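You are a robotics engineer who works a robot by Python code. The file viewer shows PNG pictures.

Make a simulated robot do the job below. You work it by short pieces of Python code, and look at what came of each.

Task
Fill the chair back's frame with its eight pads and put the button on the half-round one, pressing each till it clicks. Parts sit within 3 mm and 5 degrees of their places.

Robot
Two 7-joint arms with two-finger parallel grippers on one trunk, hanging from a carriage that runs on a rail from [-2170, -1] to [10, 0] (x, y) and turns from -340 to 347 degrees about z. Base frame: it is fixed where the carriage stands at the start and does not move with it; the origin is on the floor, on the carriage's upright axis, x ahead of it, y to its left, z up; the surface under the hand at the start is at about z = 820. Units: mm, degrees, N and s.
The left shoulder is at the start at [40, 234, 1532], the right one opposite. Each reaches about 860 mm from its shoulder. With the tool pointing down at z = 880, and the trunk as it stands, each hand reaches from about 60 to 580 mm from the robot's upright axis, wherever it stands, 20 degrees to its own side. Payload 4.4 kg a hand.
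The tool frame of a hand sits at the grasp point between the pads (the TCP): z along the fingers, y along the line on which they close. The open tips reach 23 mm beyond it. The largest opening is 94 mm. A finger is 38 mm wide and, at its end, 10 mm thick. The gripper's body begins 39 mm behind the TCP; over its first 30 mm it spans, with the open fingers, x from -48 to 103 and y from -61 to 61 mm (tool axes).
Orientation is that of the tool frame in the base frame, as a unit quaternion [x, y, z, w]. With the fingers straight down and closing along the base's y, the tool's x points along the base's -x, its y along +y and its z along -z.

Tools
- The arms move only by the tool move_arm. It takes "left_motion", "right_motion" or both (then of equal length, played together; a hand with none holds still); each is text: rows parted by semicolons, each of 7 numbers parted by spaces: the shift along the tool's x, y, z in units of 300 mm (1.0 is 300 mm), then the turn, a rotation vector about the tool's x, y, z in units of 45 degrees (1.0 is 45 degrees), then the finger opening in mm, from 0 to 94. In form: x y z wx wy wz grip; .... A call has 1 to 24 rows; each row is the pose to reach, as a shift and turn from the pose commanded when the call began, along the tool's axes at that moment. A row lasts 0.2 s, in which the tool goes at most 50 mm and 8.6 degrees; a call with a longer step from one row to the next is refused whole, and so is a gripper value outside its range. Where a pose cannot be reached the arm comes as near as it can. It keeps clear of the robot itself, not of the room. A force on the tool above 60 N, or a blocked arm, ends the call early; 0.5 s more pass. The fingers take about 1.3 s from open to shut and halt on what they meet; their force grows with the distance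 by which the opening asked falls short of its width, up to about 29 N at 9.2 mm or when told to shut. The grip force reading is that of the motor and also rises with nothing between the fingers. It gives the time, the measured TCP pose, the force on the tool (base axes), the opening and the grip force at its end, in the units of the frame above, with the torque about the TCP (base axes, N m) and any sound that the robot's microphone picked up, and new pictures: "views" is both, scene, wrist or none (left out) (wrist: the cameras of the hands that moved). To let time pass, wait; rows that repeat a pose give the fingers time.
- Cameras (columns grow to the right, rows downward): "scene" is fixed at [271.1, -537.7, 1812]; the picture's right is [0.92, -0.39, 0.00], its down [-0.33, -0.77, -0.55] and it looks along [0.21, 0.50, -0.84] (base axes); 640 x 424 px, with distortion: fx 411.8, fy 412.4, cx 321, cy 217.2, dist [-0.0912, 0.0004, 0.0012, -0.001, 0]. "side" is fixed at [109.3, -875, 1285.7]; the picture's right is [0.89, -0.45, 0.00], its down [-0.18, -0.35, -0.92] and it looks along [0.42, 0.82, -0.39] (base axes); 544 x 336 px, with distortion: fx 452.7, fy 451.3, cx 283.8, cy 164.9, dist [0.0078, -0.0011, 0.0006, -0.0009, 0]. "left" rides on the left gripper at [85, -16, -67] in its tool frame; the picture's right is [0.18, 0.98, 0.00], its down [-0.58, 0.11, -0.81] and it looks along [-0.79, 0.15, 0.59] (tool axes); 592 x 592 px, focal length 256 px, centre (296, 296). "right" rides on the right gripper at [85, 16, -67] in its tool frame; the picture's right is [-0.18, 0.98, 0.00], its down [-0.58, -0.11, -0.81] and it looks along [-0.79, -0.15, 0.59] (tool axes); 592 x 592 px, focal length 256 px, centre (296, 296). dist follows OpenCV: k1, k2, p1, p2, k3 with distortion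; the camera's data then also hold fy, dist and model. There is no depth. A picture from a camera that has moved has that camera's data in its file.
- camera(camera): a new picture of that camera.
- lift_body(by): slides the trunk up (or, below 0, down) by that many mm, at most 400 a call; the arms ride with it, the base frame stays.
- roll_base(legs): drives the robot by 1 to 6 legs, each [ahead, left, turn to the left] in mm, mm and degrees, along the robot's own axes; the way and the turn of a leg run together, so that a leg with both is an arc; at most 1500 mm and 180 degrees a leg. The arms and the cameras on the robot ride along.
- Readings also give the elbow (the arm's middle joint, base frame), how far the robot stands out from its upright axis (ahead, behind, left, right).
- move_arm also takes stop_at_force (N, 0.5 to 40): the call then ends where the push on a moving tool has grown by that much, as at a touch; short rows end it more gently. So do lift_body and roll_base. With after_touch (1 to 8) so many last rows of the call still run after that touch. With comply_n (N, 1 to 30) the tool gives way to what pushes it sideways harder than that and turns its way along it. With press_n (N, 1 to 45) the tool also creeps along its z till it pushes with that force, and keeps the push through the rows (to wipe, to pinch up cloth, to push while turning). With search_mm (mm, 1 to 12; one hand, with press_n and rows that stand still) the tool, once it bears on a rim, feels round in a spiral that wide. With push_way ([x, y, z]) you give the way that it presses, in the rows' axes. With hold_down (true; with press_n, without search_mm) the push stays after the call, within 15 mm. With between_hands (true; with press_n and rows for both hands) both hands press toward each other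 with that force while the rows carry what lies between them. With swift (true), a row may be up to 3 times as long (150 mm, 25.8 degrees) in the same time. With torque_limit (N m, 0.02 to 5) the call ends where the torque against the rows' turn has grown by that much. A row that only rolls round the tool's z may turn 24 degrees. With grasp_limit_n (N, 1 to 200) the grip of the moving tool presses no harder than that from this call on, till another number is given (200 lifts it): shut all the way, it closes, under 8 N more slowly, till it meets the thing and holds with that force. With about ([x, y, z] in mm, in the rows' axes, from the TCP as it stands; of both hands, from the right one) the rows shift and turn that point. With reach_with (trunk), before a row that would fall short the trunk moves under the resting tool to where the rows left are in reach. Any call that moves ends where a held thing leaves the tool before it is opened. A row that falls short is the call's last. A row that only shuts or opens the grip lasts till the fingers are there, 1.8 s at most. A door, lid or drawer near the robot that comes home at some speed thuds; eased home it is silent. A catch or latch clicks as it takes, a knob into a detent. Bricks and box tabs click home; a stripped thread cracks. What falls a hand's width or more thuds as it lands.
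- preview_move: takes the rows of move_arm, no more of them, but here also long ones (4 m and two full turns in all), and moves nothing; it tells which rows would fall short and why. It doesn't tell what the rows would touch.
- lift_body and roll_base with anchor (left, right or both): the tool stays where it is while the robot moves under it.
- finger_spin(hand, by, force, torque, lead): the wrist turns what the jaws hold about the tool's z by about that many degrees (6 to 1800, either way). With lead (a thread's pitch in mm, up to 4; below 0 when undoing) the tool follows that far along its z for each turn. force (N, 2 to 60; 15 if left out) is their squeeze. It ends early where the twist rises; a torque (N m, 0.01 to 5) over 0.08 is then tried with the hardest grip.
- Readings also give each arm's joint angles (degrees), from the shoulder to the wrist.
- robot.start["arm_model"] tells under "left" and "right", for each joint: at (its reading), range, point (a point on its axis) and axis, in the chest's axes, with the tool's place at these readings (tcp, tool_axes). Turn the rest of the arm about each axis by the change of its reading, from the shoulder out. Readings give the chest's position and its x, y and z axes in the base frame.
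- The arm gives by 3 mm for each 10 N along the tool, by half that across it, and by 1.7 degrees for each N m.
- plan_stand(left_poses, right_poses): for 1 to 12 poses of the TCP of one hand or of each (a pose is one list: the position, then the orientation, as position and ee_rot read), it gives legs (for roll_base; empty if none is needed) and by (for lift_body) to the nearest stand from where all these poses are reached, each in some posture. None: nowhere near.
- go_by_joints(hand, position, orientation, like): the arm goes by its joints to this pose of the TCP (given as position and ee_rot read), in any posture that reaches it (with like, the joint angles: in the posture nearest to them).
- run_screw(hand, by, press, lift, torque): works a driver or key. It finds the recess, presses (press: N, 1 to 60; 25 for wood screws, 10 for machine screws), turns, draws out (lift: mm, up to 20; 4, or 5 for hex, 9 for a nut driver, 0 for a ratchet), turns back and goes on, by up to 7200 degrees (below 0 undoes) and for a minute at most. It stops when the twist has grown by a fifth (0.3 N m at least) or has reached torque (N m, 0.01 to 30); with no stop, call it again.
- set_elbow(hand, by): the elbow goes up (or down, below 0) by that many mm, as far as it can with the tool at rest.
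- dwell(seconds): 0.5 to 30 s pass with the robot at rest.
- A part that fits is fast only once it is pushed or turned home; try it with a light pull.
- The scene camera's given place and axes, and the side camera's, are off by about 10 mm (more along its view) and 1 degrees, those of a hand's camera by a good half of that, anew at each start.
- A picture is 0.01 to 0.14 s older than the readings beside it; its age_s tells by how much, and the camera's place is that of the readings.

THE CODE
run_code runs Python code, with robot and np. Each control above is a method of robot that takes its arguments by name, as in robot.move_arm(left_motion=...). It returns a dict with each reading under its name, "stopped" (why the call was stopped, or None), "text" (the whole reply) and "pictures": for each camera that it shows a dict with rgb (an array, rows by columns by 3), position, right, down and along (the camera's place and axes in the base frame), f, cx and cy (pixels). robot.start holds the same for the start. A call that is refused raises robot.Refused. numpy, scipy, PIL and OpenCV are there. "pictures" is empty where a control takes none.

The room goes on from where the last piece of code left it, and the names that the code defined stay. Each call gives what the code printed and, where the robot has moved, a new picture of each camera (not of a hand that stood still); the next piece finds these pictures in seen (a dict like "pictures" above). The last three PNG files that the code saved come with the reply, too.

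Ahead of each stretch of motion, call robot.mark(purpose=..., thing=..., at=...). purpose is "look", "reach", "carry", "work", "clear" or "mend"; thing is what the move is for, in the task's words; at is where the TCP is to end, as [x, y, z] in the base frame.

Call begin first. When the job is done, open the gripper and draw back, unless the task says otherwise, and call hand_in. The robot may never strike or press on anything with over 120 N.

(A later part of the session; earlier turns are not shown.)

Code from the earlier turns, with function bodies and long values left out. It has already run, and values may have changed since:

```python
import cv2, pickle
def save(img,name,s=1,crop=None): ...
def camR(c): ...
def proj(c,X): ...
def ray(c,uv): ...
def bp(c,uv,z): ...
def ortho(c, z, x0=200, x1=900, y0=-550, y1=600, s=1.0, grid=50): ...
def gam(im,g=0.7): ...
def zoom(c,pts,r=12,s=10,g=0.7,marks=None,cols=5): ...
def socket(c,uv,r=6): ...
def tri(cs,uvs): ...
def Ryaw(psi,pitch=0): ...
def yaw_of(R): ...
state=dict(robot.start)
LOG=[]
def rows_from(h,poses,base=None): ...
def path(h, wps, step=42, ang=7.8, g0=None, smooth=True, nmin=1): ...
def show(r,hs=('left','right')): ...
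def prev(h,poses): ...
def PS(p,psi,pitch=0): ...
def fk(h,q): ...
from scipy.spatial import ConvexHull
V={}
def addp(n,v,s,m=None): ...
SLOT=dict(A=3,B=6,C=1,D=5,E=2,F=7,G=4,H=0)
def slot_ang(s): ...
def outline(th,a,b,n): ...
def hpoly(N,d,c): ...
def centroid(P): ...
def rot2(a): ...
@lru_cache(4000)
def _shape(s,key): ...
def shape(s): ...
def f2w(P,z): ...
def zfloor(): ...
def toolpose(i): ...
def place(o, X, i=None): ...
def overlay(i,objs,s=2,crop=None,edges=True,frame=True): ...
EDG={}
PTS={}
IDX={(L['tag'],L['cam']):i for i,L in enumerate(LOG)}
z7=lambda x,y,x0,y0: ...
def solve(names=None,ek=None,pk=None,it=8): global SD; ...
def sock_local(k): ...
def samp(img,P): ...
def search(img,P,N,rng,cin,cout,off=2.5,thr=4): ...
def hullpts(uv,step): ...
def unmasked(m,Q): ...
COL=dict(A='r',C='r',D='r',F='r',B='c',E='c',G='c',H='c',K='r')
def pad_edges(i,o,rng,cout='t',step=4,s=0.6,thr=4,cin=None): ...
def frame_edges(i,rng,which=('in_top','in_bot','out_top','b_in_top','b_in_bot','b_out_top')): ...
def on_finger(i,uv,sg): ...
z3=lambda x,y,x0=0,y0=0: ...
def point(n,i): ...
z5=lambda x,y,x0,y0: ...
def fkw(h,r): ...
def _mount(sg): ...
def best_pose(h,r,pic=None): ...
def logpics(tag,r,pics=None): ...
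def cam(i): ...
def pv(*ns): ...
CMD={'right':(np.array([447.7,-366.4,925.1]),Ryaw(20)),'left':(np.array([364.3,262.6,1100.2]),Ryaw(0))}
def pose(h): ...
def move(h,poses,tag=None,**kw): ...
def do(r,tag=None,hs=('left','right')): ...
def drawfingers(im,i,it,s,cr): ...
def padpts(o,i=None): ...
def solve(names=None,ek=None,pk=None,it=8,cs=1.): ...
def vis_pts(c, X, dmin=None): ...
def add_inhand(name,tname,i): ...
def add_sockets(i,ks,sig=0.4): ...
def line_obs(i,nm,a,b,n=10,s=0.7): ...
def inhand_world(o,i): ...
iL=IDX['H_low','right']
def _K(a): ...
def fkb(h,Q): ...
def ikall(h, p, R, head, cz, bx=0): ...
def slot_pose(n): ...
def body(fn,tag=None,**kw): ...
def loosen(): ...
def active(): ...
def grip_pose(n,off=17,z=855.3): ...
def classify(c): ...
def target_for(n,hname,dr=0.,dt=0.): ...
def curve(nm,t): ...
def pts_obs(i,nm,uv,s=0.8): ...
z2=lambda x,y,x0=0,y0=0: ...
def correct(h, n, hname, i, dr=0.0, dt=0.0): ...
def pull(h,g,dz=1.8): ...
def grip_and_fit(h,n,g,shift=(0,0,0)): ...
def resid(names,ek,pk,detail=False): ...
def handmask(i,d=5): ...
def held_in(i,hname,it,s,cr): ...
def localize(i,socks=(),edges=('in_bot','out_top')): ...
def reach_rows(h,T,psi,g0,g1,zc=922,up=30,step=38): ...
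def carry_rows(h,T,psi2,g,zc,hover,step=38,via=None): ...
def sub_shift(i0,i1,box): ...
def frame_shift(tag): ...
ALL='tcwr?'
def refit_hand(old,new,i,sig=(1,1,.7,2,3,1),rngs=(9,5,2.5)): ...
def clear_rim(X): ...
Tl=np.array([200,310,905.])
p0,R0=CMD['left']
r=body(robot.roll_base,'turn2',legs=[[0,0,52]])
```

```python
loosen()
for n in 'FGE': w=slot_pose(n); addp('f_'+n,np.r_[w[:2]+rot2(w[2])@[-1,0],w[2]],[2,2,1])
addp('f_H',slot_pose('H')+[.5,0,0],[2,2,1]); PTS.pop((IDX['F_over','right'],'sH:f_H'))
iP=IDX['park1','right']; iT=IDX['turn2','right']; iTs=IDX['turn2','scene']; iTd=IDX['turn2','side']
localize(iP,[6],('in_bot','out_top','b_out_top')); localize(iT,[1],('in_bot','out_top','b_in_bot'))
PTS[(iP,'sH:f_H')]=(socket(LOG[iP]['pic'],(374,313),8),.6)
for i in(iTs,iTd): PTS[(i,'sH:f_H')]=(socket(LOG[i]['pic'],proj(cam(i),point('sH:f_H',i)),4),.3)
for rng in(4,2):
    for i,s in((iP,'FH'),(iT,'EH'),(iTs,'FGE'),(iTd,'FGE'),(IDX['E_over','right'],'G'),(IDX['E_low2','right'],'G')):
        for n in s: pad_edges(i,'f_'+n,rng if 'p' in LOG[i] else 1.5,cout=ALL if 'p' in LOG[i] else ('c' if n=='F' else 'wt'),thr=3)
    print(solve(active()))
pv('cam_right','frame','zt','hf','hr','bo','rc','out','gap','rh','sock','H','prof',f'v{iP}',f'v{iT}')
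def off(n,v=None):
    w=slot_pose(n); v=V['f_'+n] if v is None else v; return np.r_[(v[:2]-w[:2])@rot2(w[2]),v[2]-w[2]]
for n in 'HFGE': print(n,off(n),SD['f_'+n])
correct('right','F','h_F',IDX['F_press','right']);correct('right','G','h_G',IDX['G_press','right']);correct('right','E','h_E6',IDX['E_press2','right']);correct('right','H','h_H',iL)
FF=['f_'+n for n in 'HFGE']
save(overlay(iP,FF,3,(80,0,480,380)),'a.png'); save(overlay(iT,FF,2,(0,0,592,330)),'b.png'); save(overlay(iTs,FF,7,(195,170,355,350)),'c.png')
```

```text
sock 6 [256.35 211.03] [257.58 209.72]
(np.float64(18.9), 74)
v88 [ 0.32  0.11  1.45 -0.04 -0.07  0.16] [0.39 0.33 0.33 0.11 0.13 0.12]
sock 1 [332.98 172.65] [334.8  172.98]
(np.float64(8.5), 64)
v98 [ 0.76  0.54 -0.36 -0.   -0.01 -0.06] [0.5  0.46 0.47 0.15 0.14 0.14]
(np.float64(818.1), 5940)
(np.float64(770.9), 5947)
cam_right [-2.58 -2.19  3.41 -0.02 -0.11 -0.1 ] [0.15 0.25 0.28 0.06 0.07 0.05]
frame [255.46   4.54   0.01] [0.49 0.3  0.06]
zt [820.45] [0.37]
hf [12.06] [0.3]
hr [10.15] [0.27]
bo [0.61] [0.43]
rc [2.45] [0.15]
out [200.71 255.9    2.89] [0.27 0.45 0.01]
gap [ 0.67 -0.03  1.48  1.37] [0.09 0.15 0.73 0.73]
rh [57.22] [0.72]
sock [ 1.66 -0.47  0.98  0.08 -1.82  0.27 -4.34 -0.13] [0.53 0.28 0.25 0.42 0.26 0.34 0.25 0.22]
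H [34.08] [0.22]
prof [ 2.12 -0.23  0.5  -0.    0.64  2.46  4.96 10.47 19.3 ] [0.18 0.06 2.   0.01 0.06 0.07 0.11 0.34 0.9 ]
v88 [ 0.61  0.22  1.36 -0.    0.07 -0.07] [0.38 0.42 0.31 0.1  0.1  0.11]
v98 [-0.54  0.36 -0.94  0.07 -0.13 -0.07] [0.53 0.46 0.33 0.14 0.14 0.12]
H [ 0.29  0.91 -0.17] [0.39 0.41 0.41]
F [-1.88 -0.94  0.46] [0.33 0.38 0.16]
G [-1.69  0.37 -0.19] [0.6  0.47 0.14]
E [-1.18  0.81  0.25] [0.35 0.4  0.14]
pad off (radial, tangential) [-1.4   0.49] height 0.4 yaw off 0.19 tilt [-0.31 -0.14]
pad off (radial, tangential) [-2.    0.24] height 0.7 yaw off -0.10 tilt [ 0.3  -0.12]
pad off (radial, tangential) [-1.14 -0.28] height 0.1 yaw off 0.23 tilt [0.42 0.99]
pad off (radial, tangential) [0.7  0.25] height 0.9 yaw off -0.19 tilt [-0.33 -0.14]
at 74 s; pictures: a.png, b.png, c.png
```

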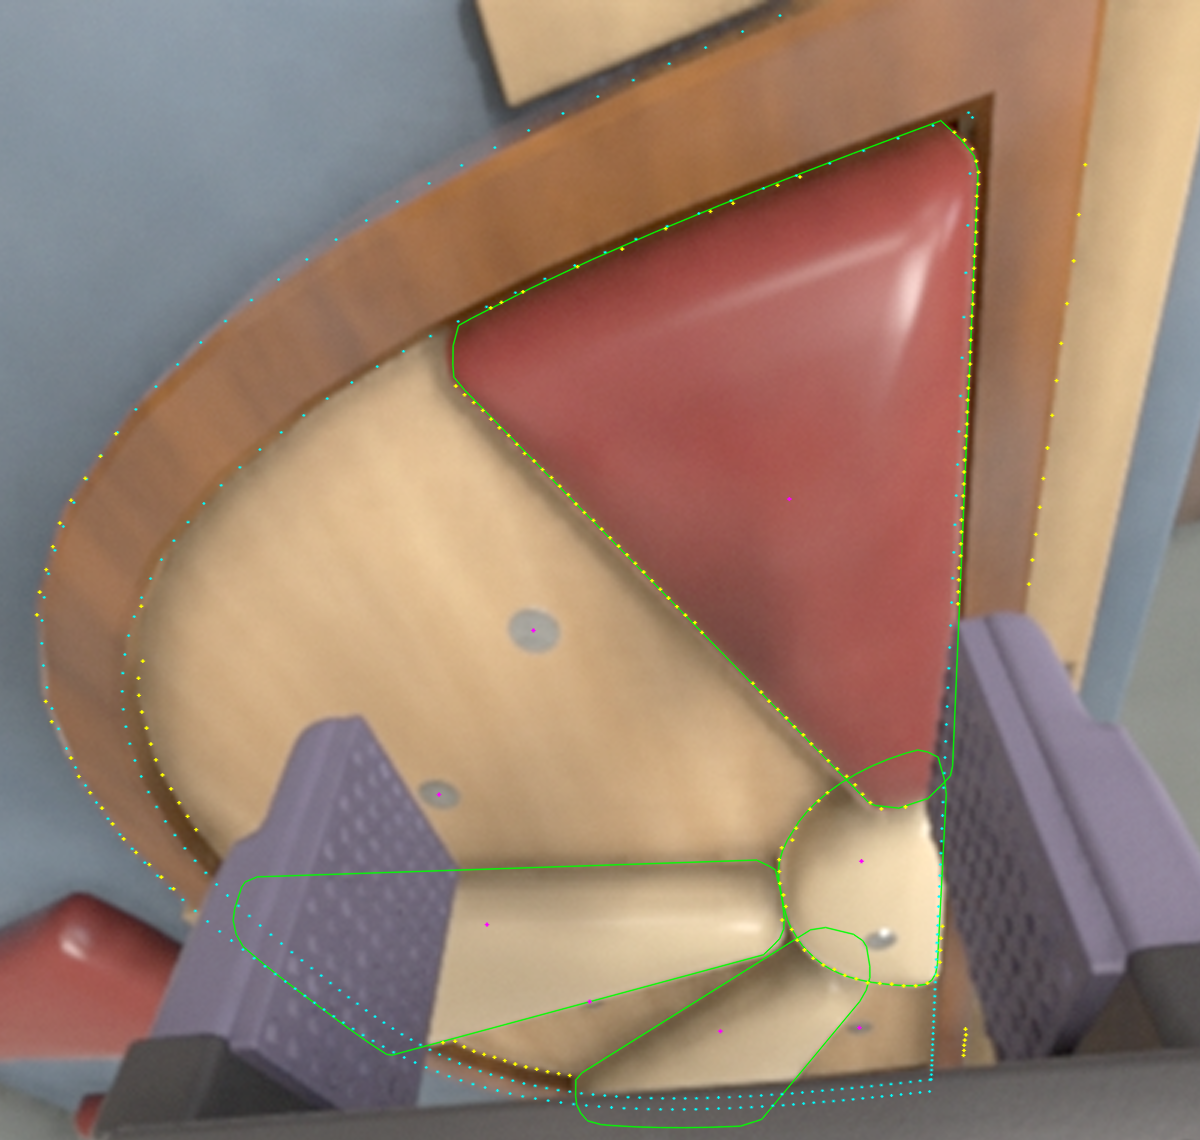

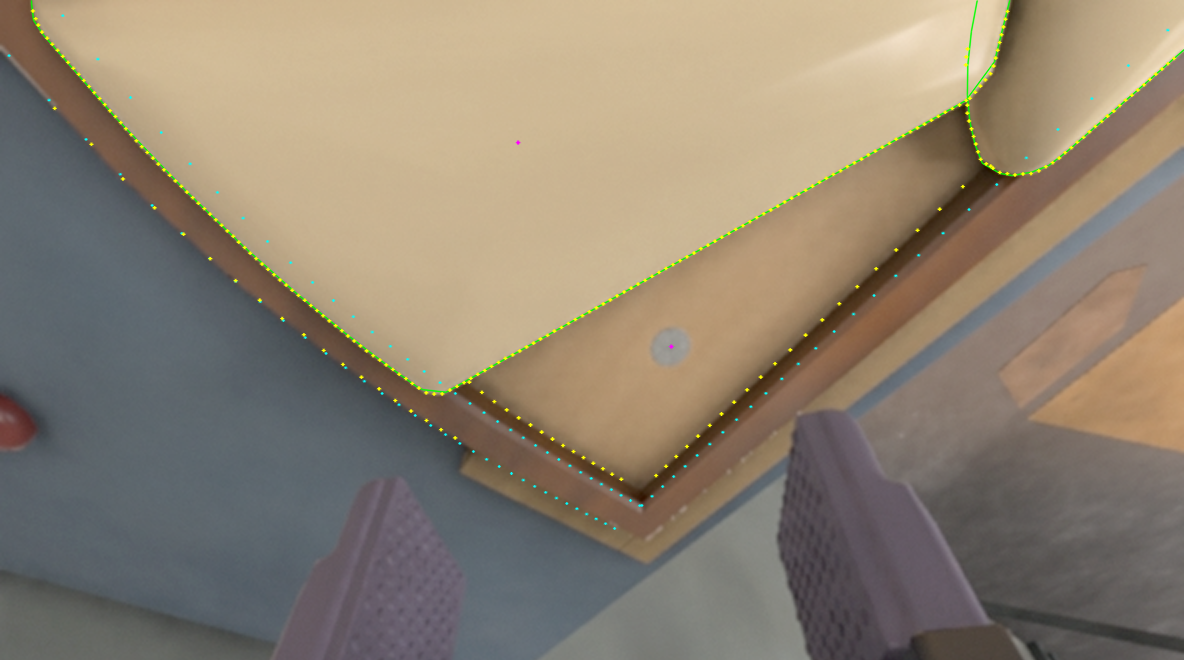

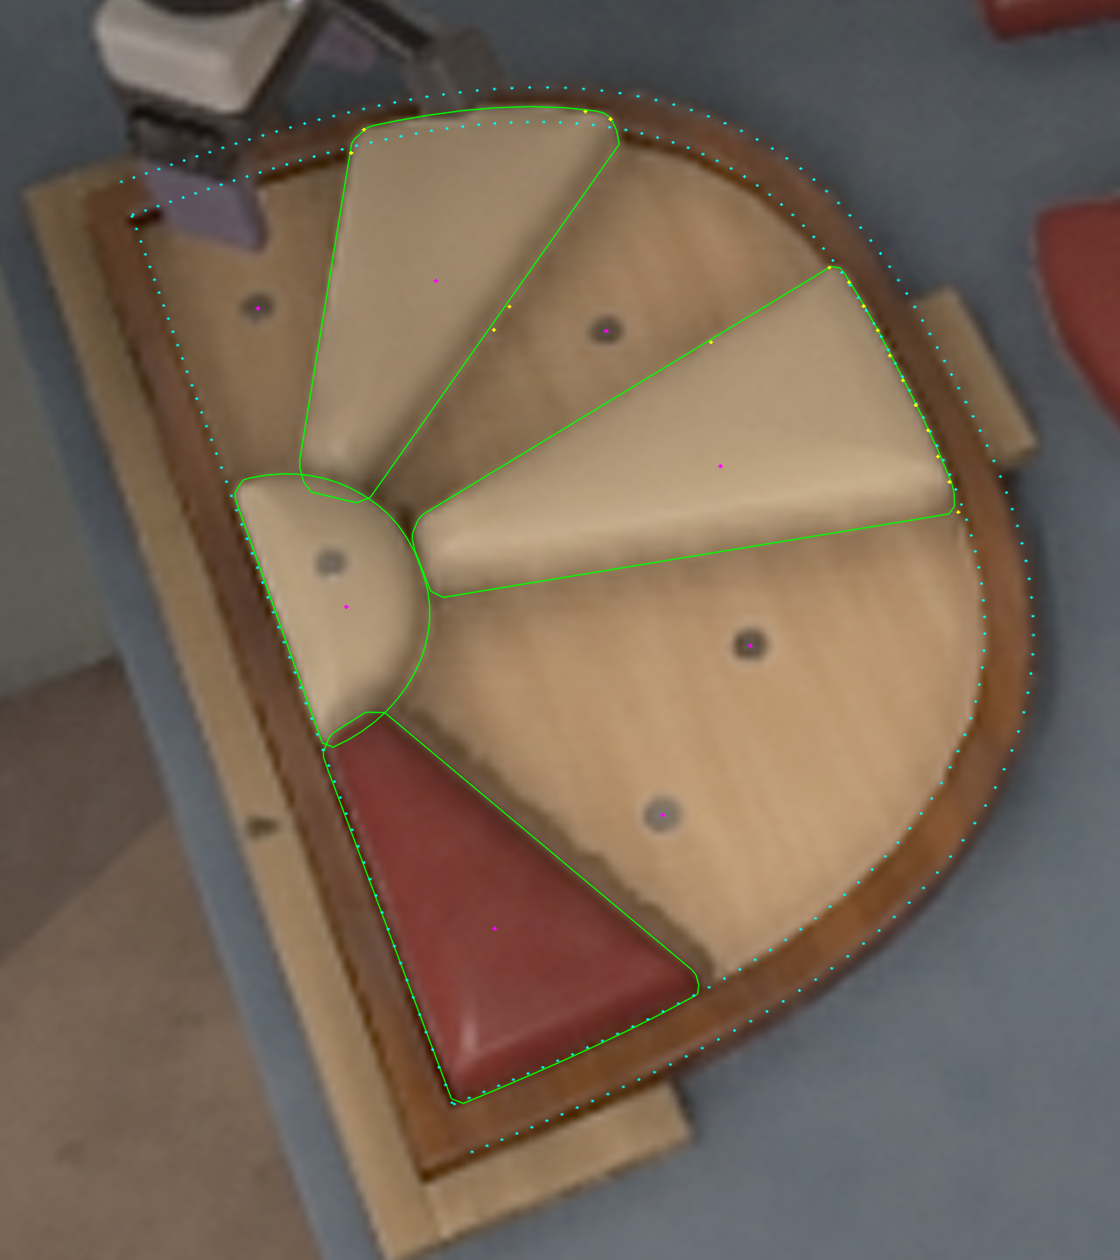

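```python
def finger_clear(T,psi,g,others):
    for n in others:
        v=V[n]; P=(shape(SLOT[n[2]])[2]@rot2(v[2]).T+v[:2]).astype(np.float32); d=[]
        for sg in(-1,1):
            F=np.array([[x,sg*y] for x in(-19,0,19) for y in(g/2,g/2+11)])@rot2(psi).T+T[:2]
            d.append(min(-cv2.pointPolygonTest(P,tuple(map(float,q)),True) for q in F))
        print(n,np.round(d,1),end='; ')
    print()
T,psi=grip_pose('C',18,855.5); finger_clear(T,psi,82,['t_C','t_B','t_D']); T+=[1.2,1.8,0.3]
robot.mark(purpose='reach',thing='short red pad (left end)',at=T.round().tolist())
pp=reach_rows('right',T,psi,80,82,zc=925,up=0); print(len(pp))
prev('right',pp[:-3]); r=move('right',pp[:-3],'C_hover')
i=IDX['C_hover','right']; save(overlay(i,['t_A','t_B','t_C','t_D'],2,(0,0,592,400),frame=False),'a.png')
```

```text
t_C [8. 8.]; t_B [100.    8.2]; t_D [ 74.7 164.6]; 
22
every row is in reach
t 78.5 stopped: None | chest z 1381.3 base [-0.0, -0.9, 73.4]
  right [690.0, 173.2, 890.5] yaw 1.60 z [-0.  0.] F [0.1, 0.6, -0.6] T [-0.02, -0.03, 0.03] grip 83.1 0.0 q [21.7, 71.6, -58.0, 74.4, 80.6, -52.4, 71.5] elbow [587.7, -65.5, 1256.9]
   right joints allow a turn about the tool's z of : [100.0, -240.0]
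   best [689.53 172.25 890.48] yaw 1.69 err [-2.18 -1.92  0.48] [0.11 0.24 0.13]
at 78 s; pictures: scene, right, side, a.png
```

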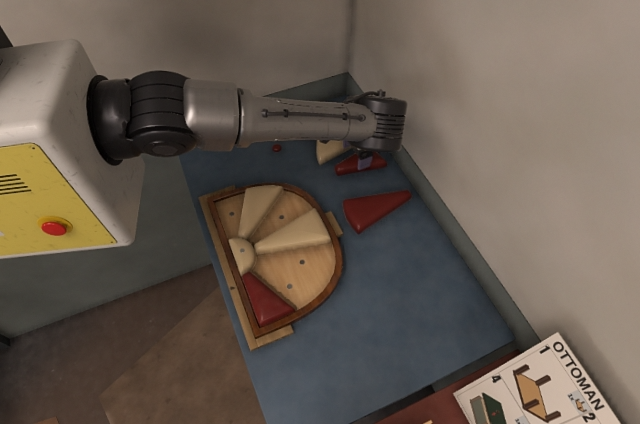

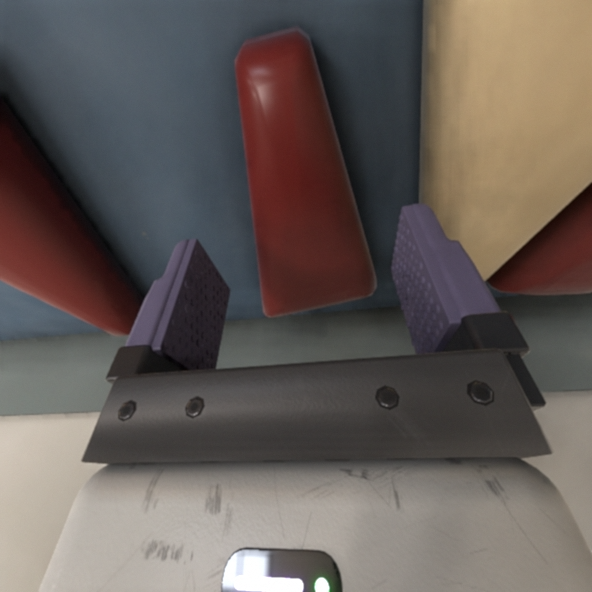

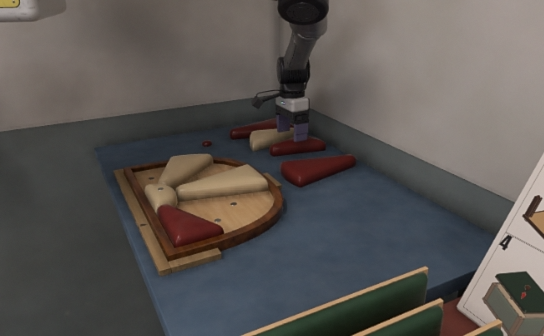

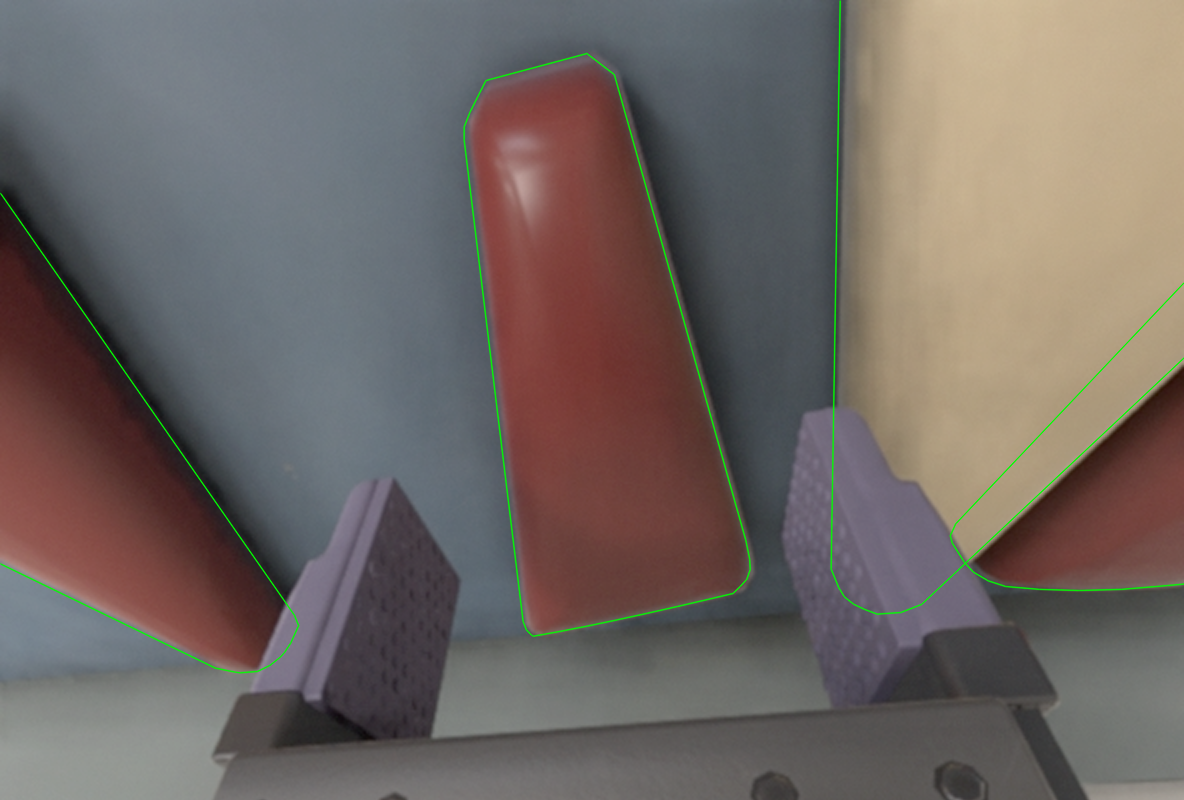

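```python
loosen()
for rng in(5,2.5):
    for n in 'CBD': pad_edges(i,'t_'+n,rng,step=6,thr=2)
    solve(['t_C','t_B','t_D',f'v{i}'],[k for k in EDG if k[1] in('t_C','t_B','t_D')],[],it=10)
pv('t_C','t_B',f'v{i}')
Tg,psi=grip_pose('C',18,855.3); T=Tg+(CMD['right'][0]-toolpose(i)[0]); print(T)
r=move('right',[(T+[0,0,dz],Ryaw(psi),82) for dz in(18,5,0)],'C_around')
r,iG=grip_and_fit('right','C',59)
save(overlay(iG,['h_C'],2,(0,0,592,400),frame=False),'a.png')
if 62<r['right_grip_width']<69 and r['right_grip_force']>10:
    T,psi2=target_for('C','h_C',dr=-1.5); print(T,psi2)
    robot.mark(purpose='carry',thing='short red pad (left end)',at=(T+[0,0,23]).round().tolist())
    pp=carry_rows('right',T+[1.8,2.2,0],psi2,59,925,42)
    prev('right',pp); r=move('right',pp,'C_over')
    iO=IDX['C_over','right']; print(correct('right','C','h_C',iO))
    save(overlay(iO,['h_C','f_E'],2,(0,0,592,420)),'b.png')
    save(held_in(IDX['C_over','scene'],'h_C',iO,10,(190,155,300,265)),'c.png')
```

```text
t_C [708.74 171.65   1.63] [0.26 0.15 0.13]
t_B [674.04 266.72 178.2 ] [0.31 0.2  0.18]
v100 [ 0.16 -0.84 -0.46 -0.13 -0.02 -0.02] [0.3  0.18 0.17 0.08 0.11 0.12]
[692.73 175.32 855.28]
t 80.2 stopped: None | chest z 1381.2 base [-0.0, -0.9, 73.4]
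  right [692.2, 174.5, 854.5] yaw 1.72 z [-0. -0.] F [0.0, -0.2, -1.0] T [-0.04, -0.03, -0.01] grip 83.1 0.1 q [21.4, 66.7, -58.0, 67.2, 80.2, -50.7, 67.9] elbow [577.2, -50.1, 1227.0]
   right joints allow a turn about the tool's z of : [100.0, -240.0]
   best [692.32 173.37 854.65] yaw 1.79 err [-0.41 -1.95 -0.63] [0.06 0.06 0.16]
t_C [708.74 171.66   1.64] [0.06 0.07 0.07]
v103 [ 0.19 -0.72  0.69 -0.04 -0.01 -0.03] [0.09 0.11 0.16 0.17 0.13 0.09]
t 80.9 stopped: None | chest z 1381.2 base [0.1, -0.9, 73.4]
  right [692.3, 174.5, 854.6] yaw 1.72 z [-0. -0.] F [-0.5, 0.4, -0.4] T [-0.01, 0.02, 0.0] grip 65.2 17.3 q [21.5, 66.7, -58.0, 67.2, 80.2, -50.7, 67.9] elbow [577.2, -50.1, 1227.0]
   left_mean force : [0.02, 0.04, -0.06]
   right_mean force : [0.06, 0.0, 0.03]
   right joints allow a turn about the tool's z of : [100.0, -240.0]
   best [692.51 173.61 854.9 ] yaw 1.79 err [-0.22 -1.71 -0.38] [0.08 0.04 0.16]
h_C [ 16.02  -1.76 -35.12  -0.12  -0.03  -0.05] None
(np.float64(14.4), 107)
h_C [ 15.96  -1.45 -35.02  -0.15  -0.07   0.12] [0.08 0.11 0.16 0.09 0.22 0.43]
[284.04 129.73 867.53] 77.29560182844688
every row is in reach
t 84.3 stopped: None | chest z 1383.4 base [-0.0, -0.9, 73.4]
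  right [284.1, 130.9, 909.5] yaw 77.50 z [-0.  0.] F [-0.4, -0.2, 0.4] T [-0.02, 0.01, -0.03] grip 65.2 17.6 q [14.6, 57.1, -73.9, 130.3, 28.5, -78.2, 69.7] elbow [544.2, -49.6, 1164.9]
   right joints allow a turn about the tool's z of : [180.0, -280.0]
   best [285.12 130.49 909.57] yaw 77.49 err [-0.73 -1.44  0.04] [0.03 0.09 0.19]
pad off (radial, tangential) [-0.51 -0.76] height 42.0 yaw off 0.19 tilt [0.08 0.21]
(array([285.16, 132.6 , 867.49]), np.float64(77.10260585263698))
at 84 s; pictures: scene, right, side, a.png, b.png, c.png
```

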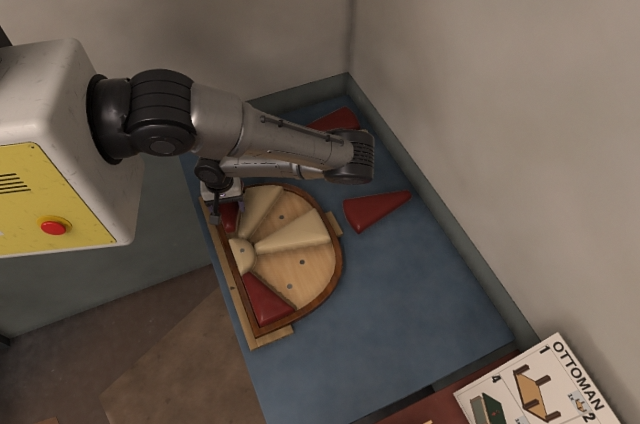

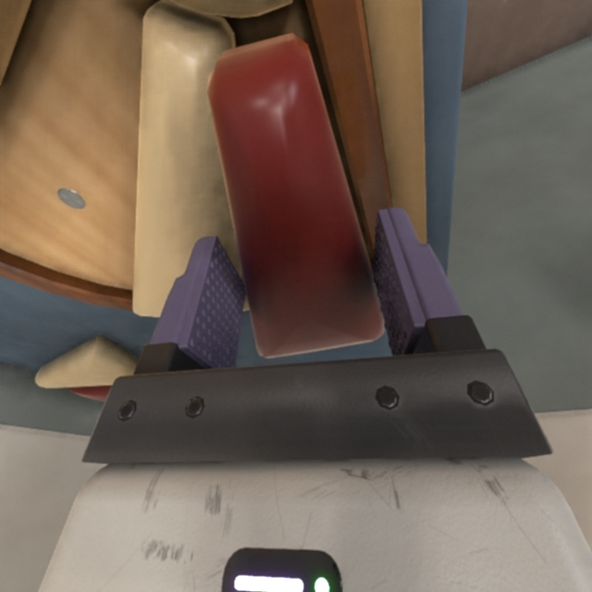

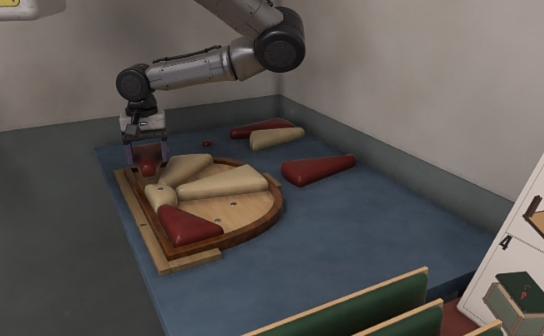

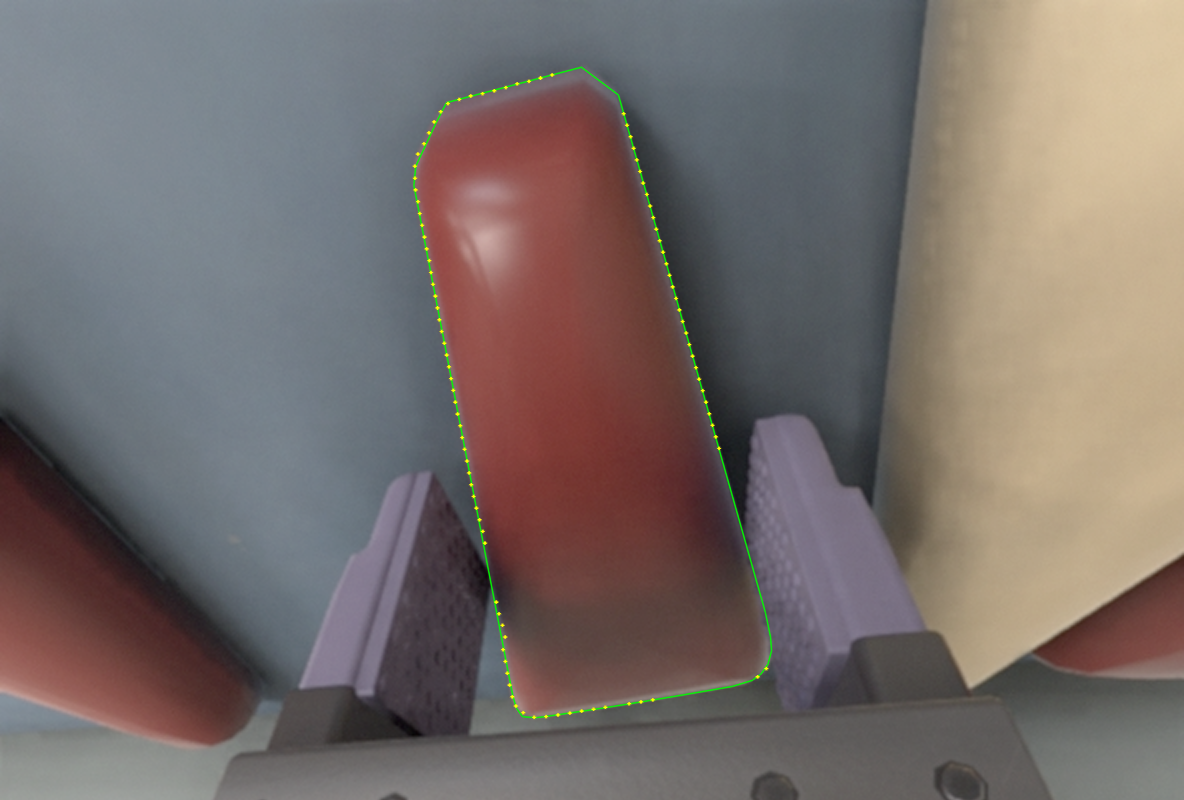

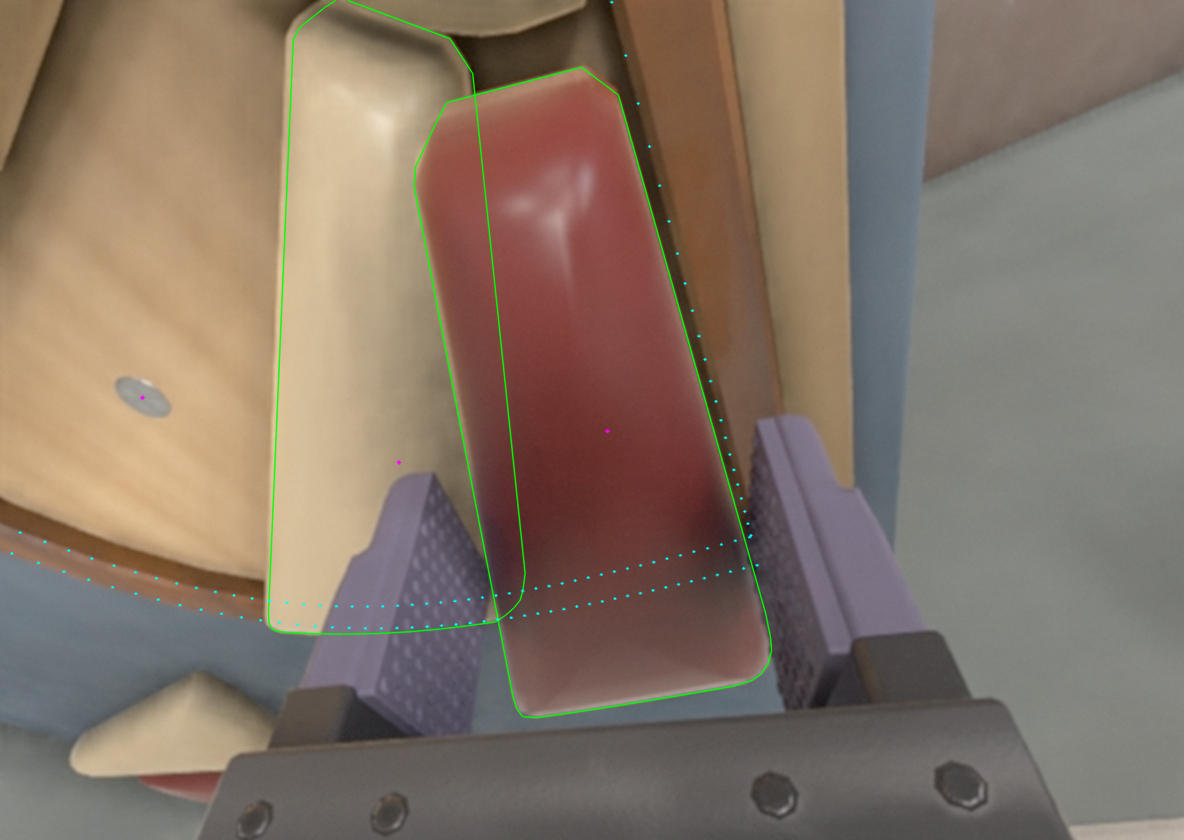

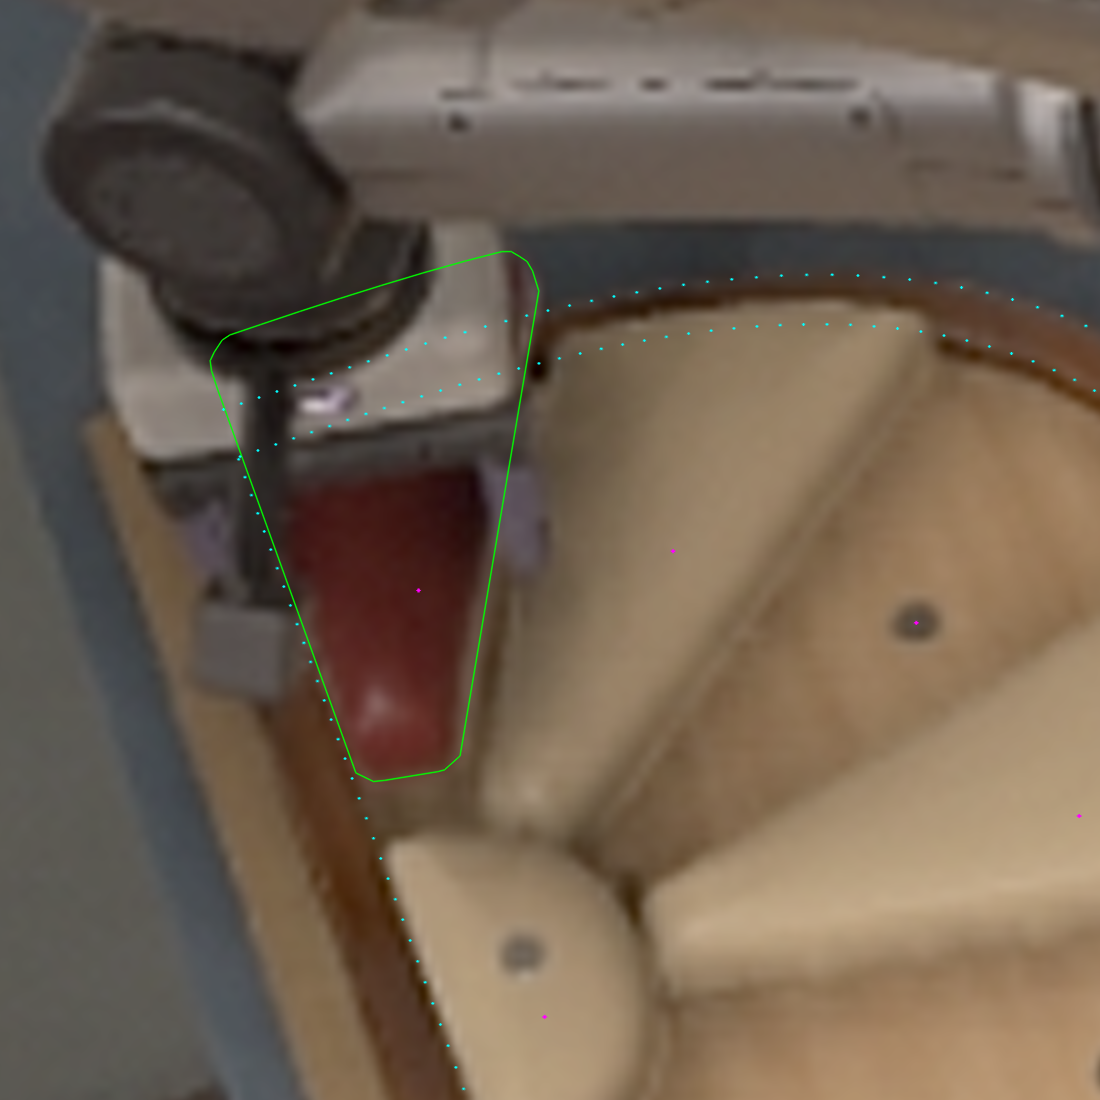

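```python
HELD={}
_hm=handmask
def handmask(i,d=5,held=True):
    m=_hm(i,d)
    if i in HELD and MASKHELD[0]:
        uv=proj(cam(i),padpts(HELD[i],i)); m2=np.zeros_like(m); cv2.fillConvexPoly(m2,np.round(uv[ConvexHull(uv).vertices]).astype(np.int32),1)
        m|=cv2.dilate(m2,np.ones((11,11),np.uint8))
    return m
MASKHELD=[False]
def localize(i,socks=(),edges=('in_bot','out_top'),pads='',held=None):
    loosen(); add_sockets(i,socks)
    if held: HELD[i]=held
    MASKHELD[0]=True
    for rng in(4,2.5):
        frame_edges(i,rng,edges)
        for n in pads: pad_edges(i,'f_'+n,rng,cout=ALL,thr=3,step=8,s=0.9)
        s=solve([f'v{i}'],[k for k in EDG if k[0]==i and k[1][:2] not in('h_','w_')],[k for k in PTS if k[0]==i],it=15,cs=rng/2.5)
    MASKHELD[0]=False
    print(s); pv(f'v{i}')
localize(iO,[3],('in_bot','out_top','b_out_top'),'EH','h_C')
T,psi=correct('right','C','h_C',iO,dr=-2.0,dt=-0.2); print(T,psi)
r=move('right',[(T+[0,0,dz],Ryaw(psi),59) for dz in(33,26,23.5)],'C_low')
i=IDX['C_low','right']; localize(i,[3],('in_bot','out_top','b_out_top'),'EH','h_C'); print(correct('right','C','h_C',i,dr=-2.0,dt=-0.2))
save(overlay(i,['h_C','f_E','f_H'],2,(0,0,592,420)),'b.png')
```

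```text
sock 3 [ 70.79 198.32] [ 70.96 198.1 ]
(np.float64(26.5), 108)
v109 [-0.33  0.88 -0.81 -0.05 -0.11 -0.06] [0.13 0.18 0.28 0.15 0.09 0.07]
pad off (radial, tangential) [ 0.26 -0.33] height 41.2 yaw off 0.13 tilt [0.06 0.09]
[285.18 129.76 868.31] 77.16113291893303
t 85.2 stopped: None | chest z 1383.4 base [0.1, -0.9, 73.4]
  right [286.0, 126.2, 891.3] yaw 77.50 z [-0.  0.] F [0.5, -1.6, -1.7] T [0.02, -0.01, 0.0] grip 65.2 18.0 q [13.5, 56.3, -74.4, 127.6, 27.1, -76.1, 69.3] elbow [535.8, -54.8, 1157.3]
   right joints allow a turn about the tool's z of : [180.0, -280.0]
   best [285.56 126.81 892.17] yaw 77.47 err [ 0.39 -2.95  0.36] [0.04 0.06 0.31]
sock 3 [ 62.48 220.84] [ 62.43 220.05]
(np.float64(32.6), 96)
v112 [-0.13  0.53  0.73 -0.18  0.16 -0.01] [0.13 0.15 0.27 0.15 0.09 0.08]
pad off (radial, tangential) [-3.63 -1.73] height 25.3 yaw off 0.17 tilt [-0.11  0.3 ]
(array([284.01, 131.7 , 866.49]), np.float64(76.99199440989149))
at 85 s; pictures: scene, right, side, b.png
```

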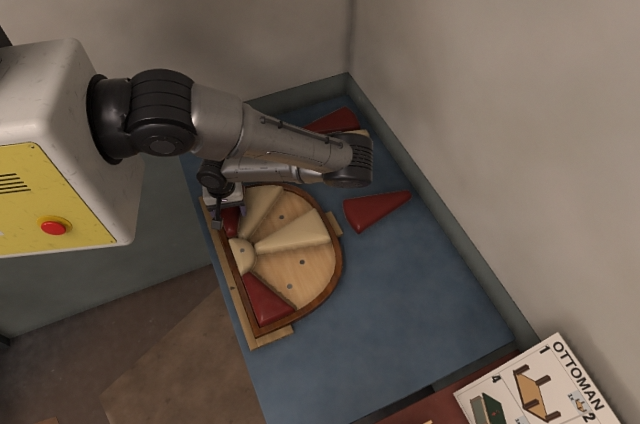

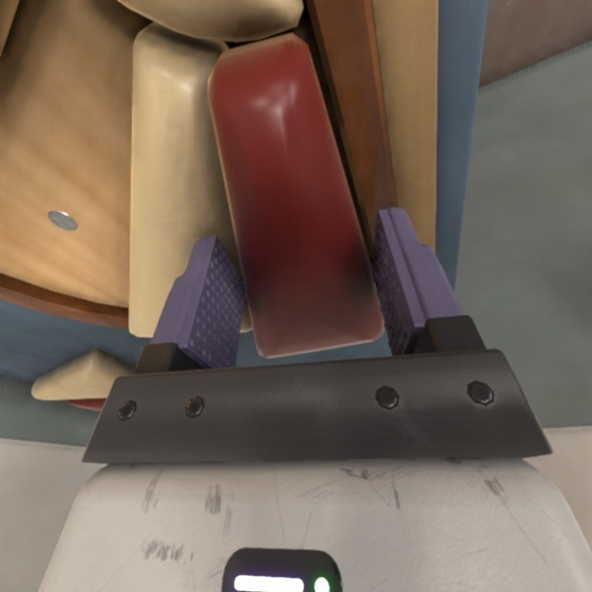

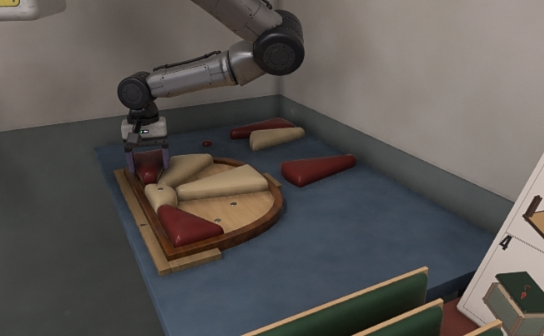

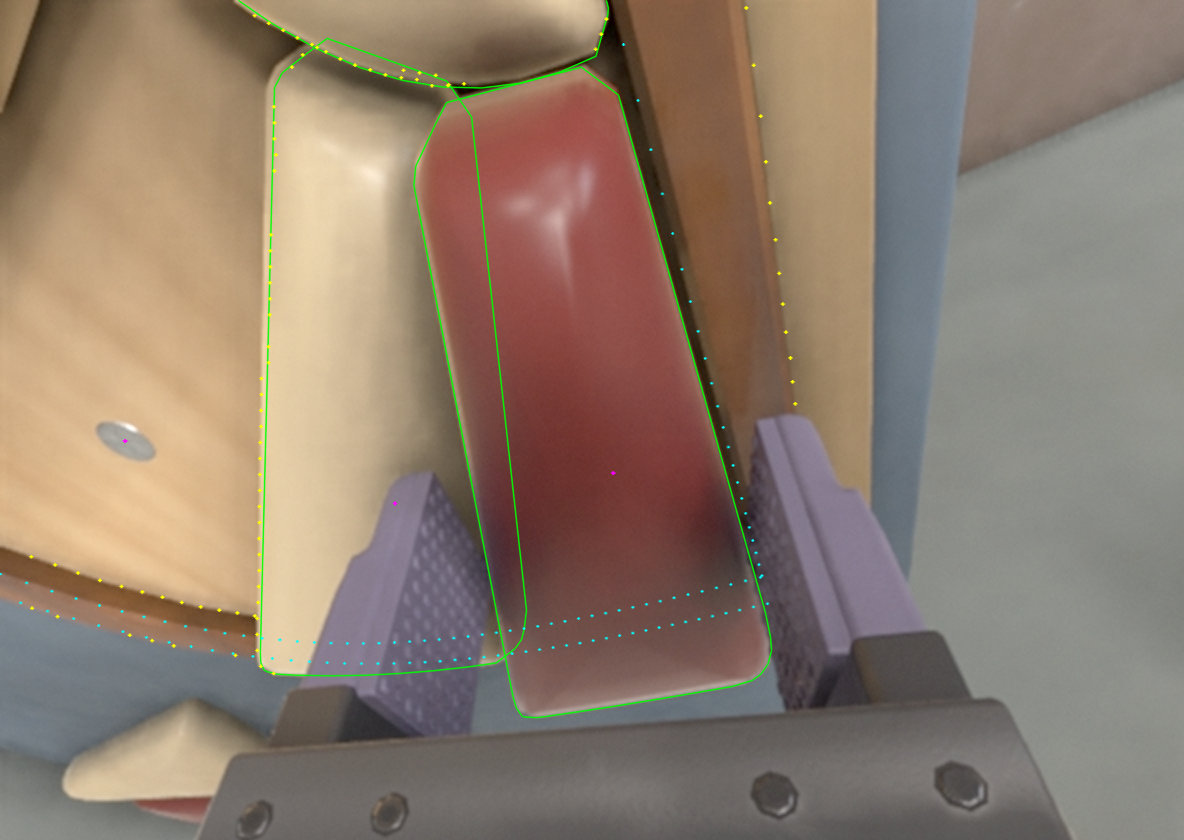

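```python
T,psi=correct('right','C','h_C',i,dr=-2.1,dt=-0.2)
r=move('right',[(T+[0,0,23.3],Ryaw(psi),59)],'C_low2')
i=IDX['C_low2','right']; localize(i,[3],('in_bot','out_top','b_out_top'),'EH','h_C'); T2,psi2=correct('right','C','h_C',i,dr=-2.0,dt=-0.2)
if np.linalg.norm((T2-T)[:2])<1.0 and r['right_wrist_force'][2]<3:
    r=move('right',[(*CMD['right'],71)],'C_rel')
```

```text
pad off (radial, tangential) [-3.63 -1.73] height 25.3 yaw off 0.17 tilt [-0.11  0.3 ]
t 85.8 stopped: None | chest z 1383.3 base [-0.0, -0.9, 73.4]
  right [283.0, 130.0, 891.1] yaw 76.93 z [0. 0.] F [0.0, 0.1, -0.9] T [0.01, 0.01, 0.0] grip 65.2 17.0 q [13.5, 55.8, -74.3, 127.3, 27.1, -76.4, 69.7] elbow [533.9, -51.8, 1157.2]
   right joints allow a turn about the tool's z of : [180.0, -280.0]
   best [283.12 129.38 891.27] yaw 76.95 err [-0.86 -2.22  1.48] [ 0.03  0.08 -0.04]
sock 3 [ 55.89 221.73] [ 56.71 221.53]
(np.float64(29.4), 113)
v115 [-0.01  0.72 -0.81 -0.06 -0.12 -0.02] [0.11 0.13 0.23 0.15 0.08 0.07]
pad off (radial, tangential) [-1.37  0.86] height 22.9 yaw off -0.36 tilt [0.05 0.07]
at 86 s; pictures: scene, side
```

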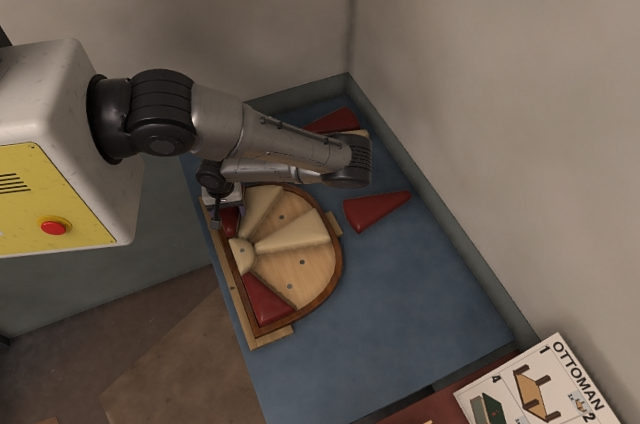

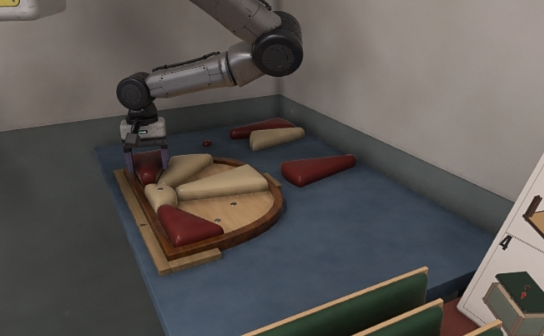

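```python
p0,R0=CMD['right']; p1=p0+[0.6,-0.35,-0.3]; R1=Ryaw(77.15)
r=move('right',[(p1,R1,59),(p1,R1,71)],'C_rel')
def fit_free(n,i,name=None,init=None,extra=()):
    name=name or 'w_'+n; w=slot_pose(n)
    addp(name,np.r_[w[:2]+rot2(w[2])@[-1.5,0],zfloor()+2,w[2],0,0] if init is None else init,[4,4,8,3,5,5])
    for rng in(14,7,2.5):
        pad_edges(i,name,rng,cout=ALL.replace('r','') if COL[n]=='r' else ALL,step=6,thr=2.5)
        for j in extra: pad_edges(j,name,max(1.5,rng/4),cout='ct' if COL[n]=='r' else 'rwt',step=3,thr=3)
        s=solve([name],[k for k in EDG if k[1]==name],[],it=25,cs=rng/2.5)
    v=V[name]; print(s,'off',off(n,v[[0,1,3]]),'height %.1f'%(v[2]-zfloor()),'pitch, roll',v[4:],'sd',SD[name])
i=IDX['C_rel','right']; localize(i,[3],('in_bot','out_top','b_out_top'),'EH'); fit_free('C',i)
save(overlay(i,['w_C'],2,(0,0,592,420)),'b.png')
save(overlay(IDX['C_rel','side'],['w_C'],10,(110,130,210,215)),'c.png')
```

```text
t 86.6 stopped: None | chest z 1383.4 base [-0.0, -0.9, 73.4]
  right [283.2, 128.0, 890.2] yaw 77.25 z [-0.  0.] F [-0.4, -0.3, -0.6] T [-0.01, -0.03, 0.0] grip 71.4 0.1 q [13.5, 55.8, -74.4, 127.2, 27.1, -76.2, 69.4] elbow [533.9, -51.8, 1157.2]
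   right joints allow a turn about the tool's z of : [180.0, -280.0]
   best [283.23 128.6  890.56] yaw 77.23 err [-1.35 -2.65  1.07] [-0.02  0.14  0.08]
sock 3 [ 55.75 222.72] [ 55.82 221.03]
(np.float64(35.0), 121)
v118 [-1.26  0.9   0.59 -0.16 -0.13 -0.08] [0.14 0.15 0.36 0.15 0.1  0.07]
(np.float64(7.2), 64) off [0.35 2.45 0.02] height 1.5 pitch, roll [ 1.17 -0.16] sd [0.12 0.22 0.47 0.12 0.65 0.5 ]
at 87 s; pictures: scene, right, side, b.png, c.png
```

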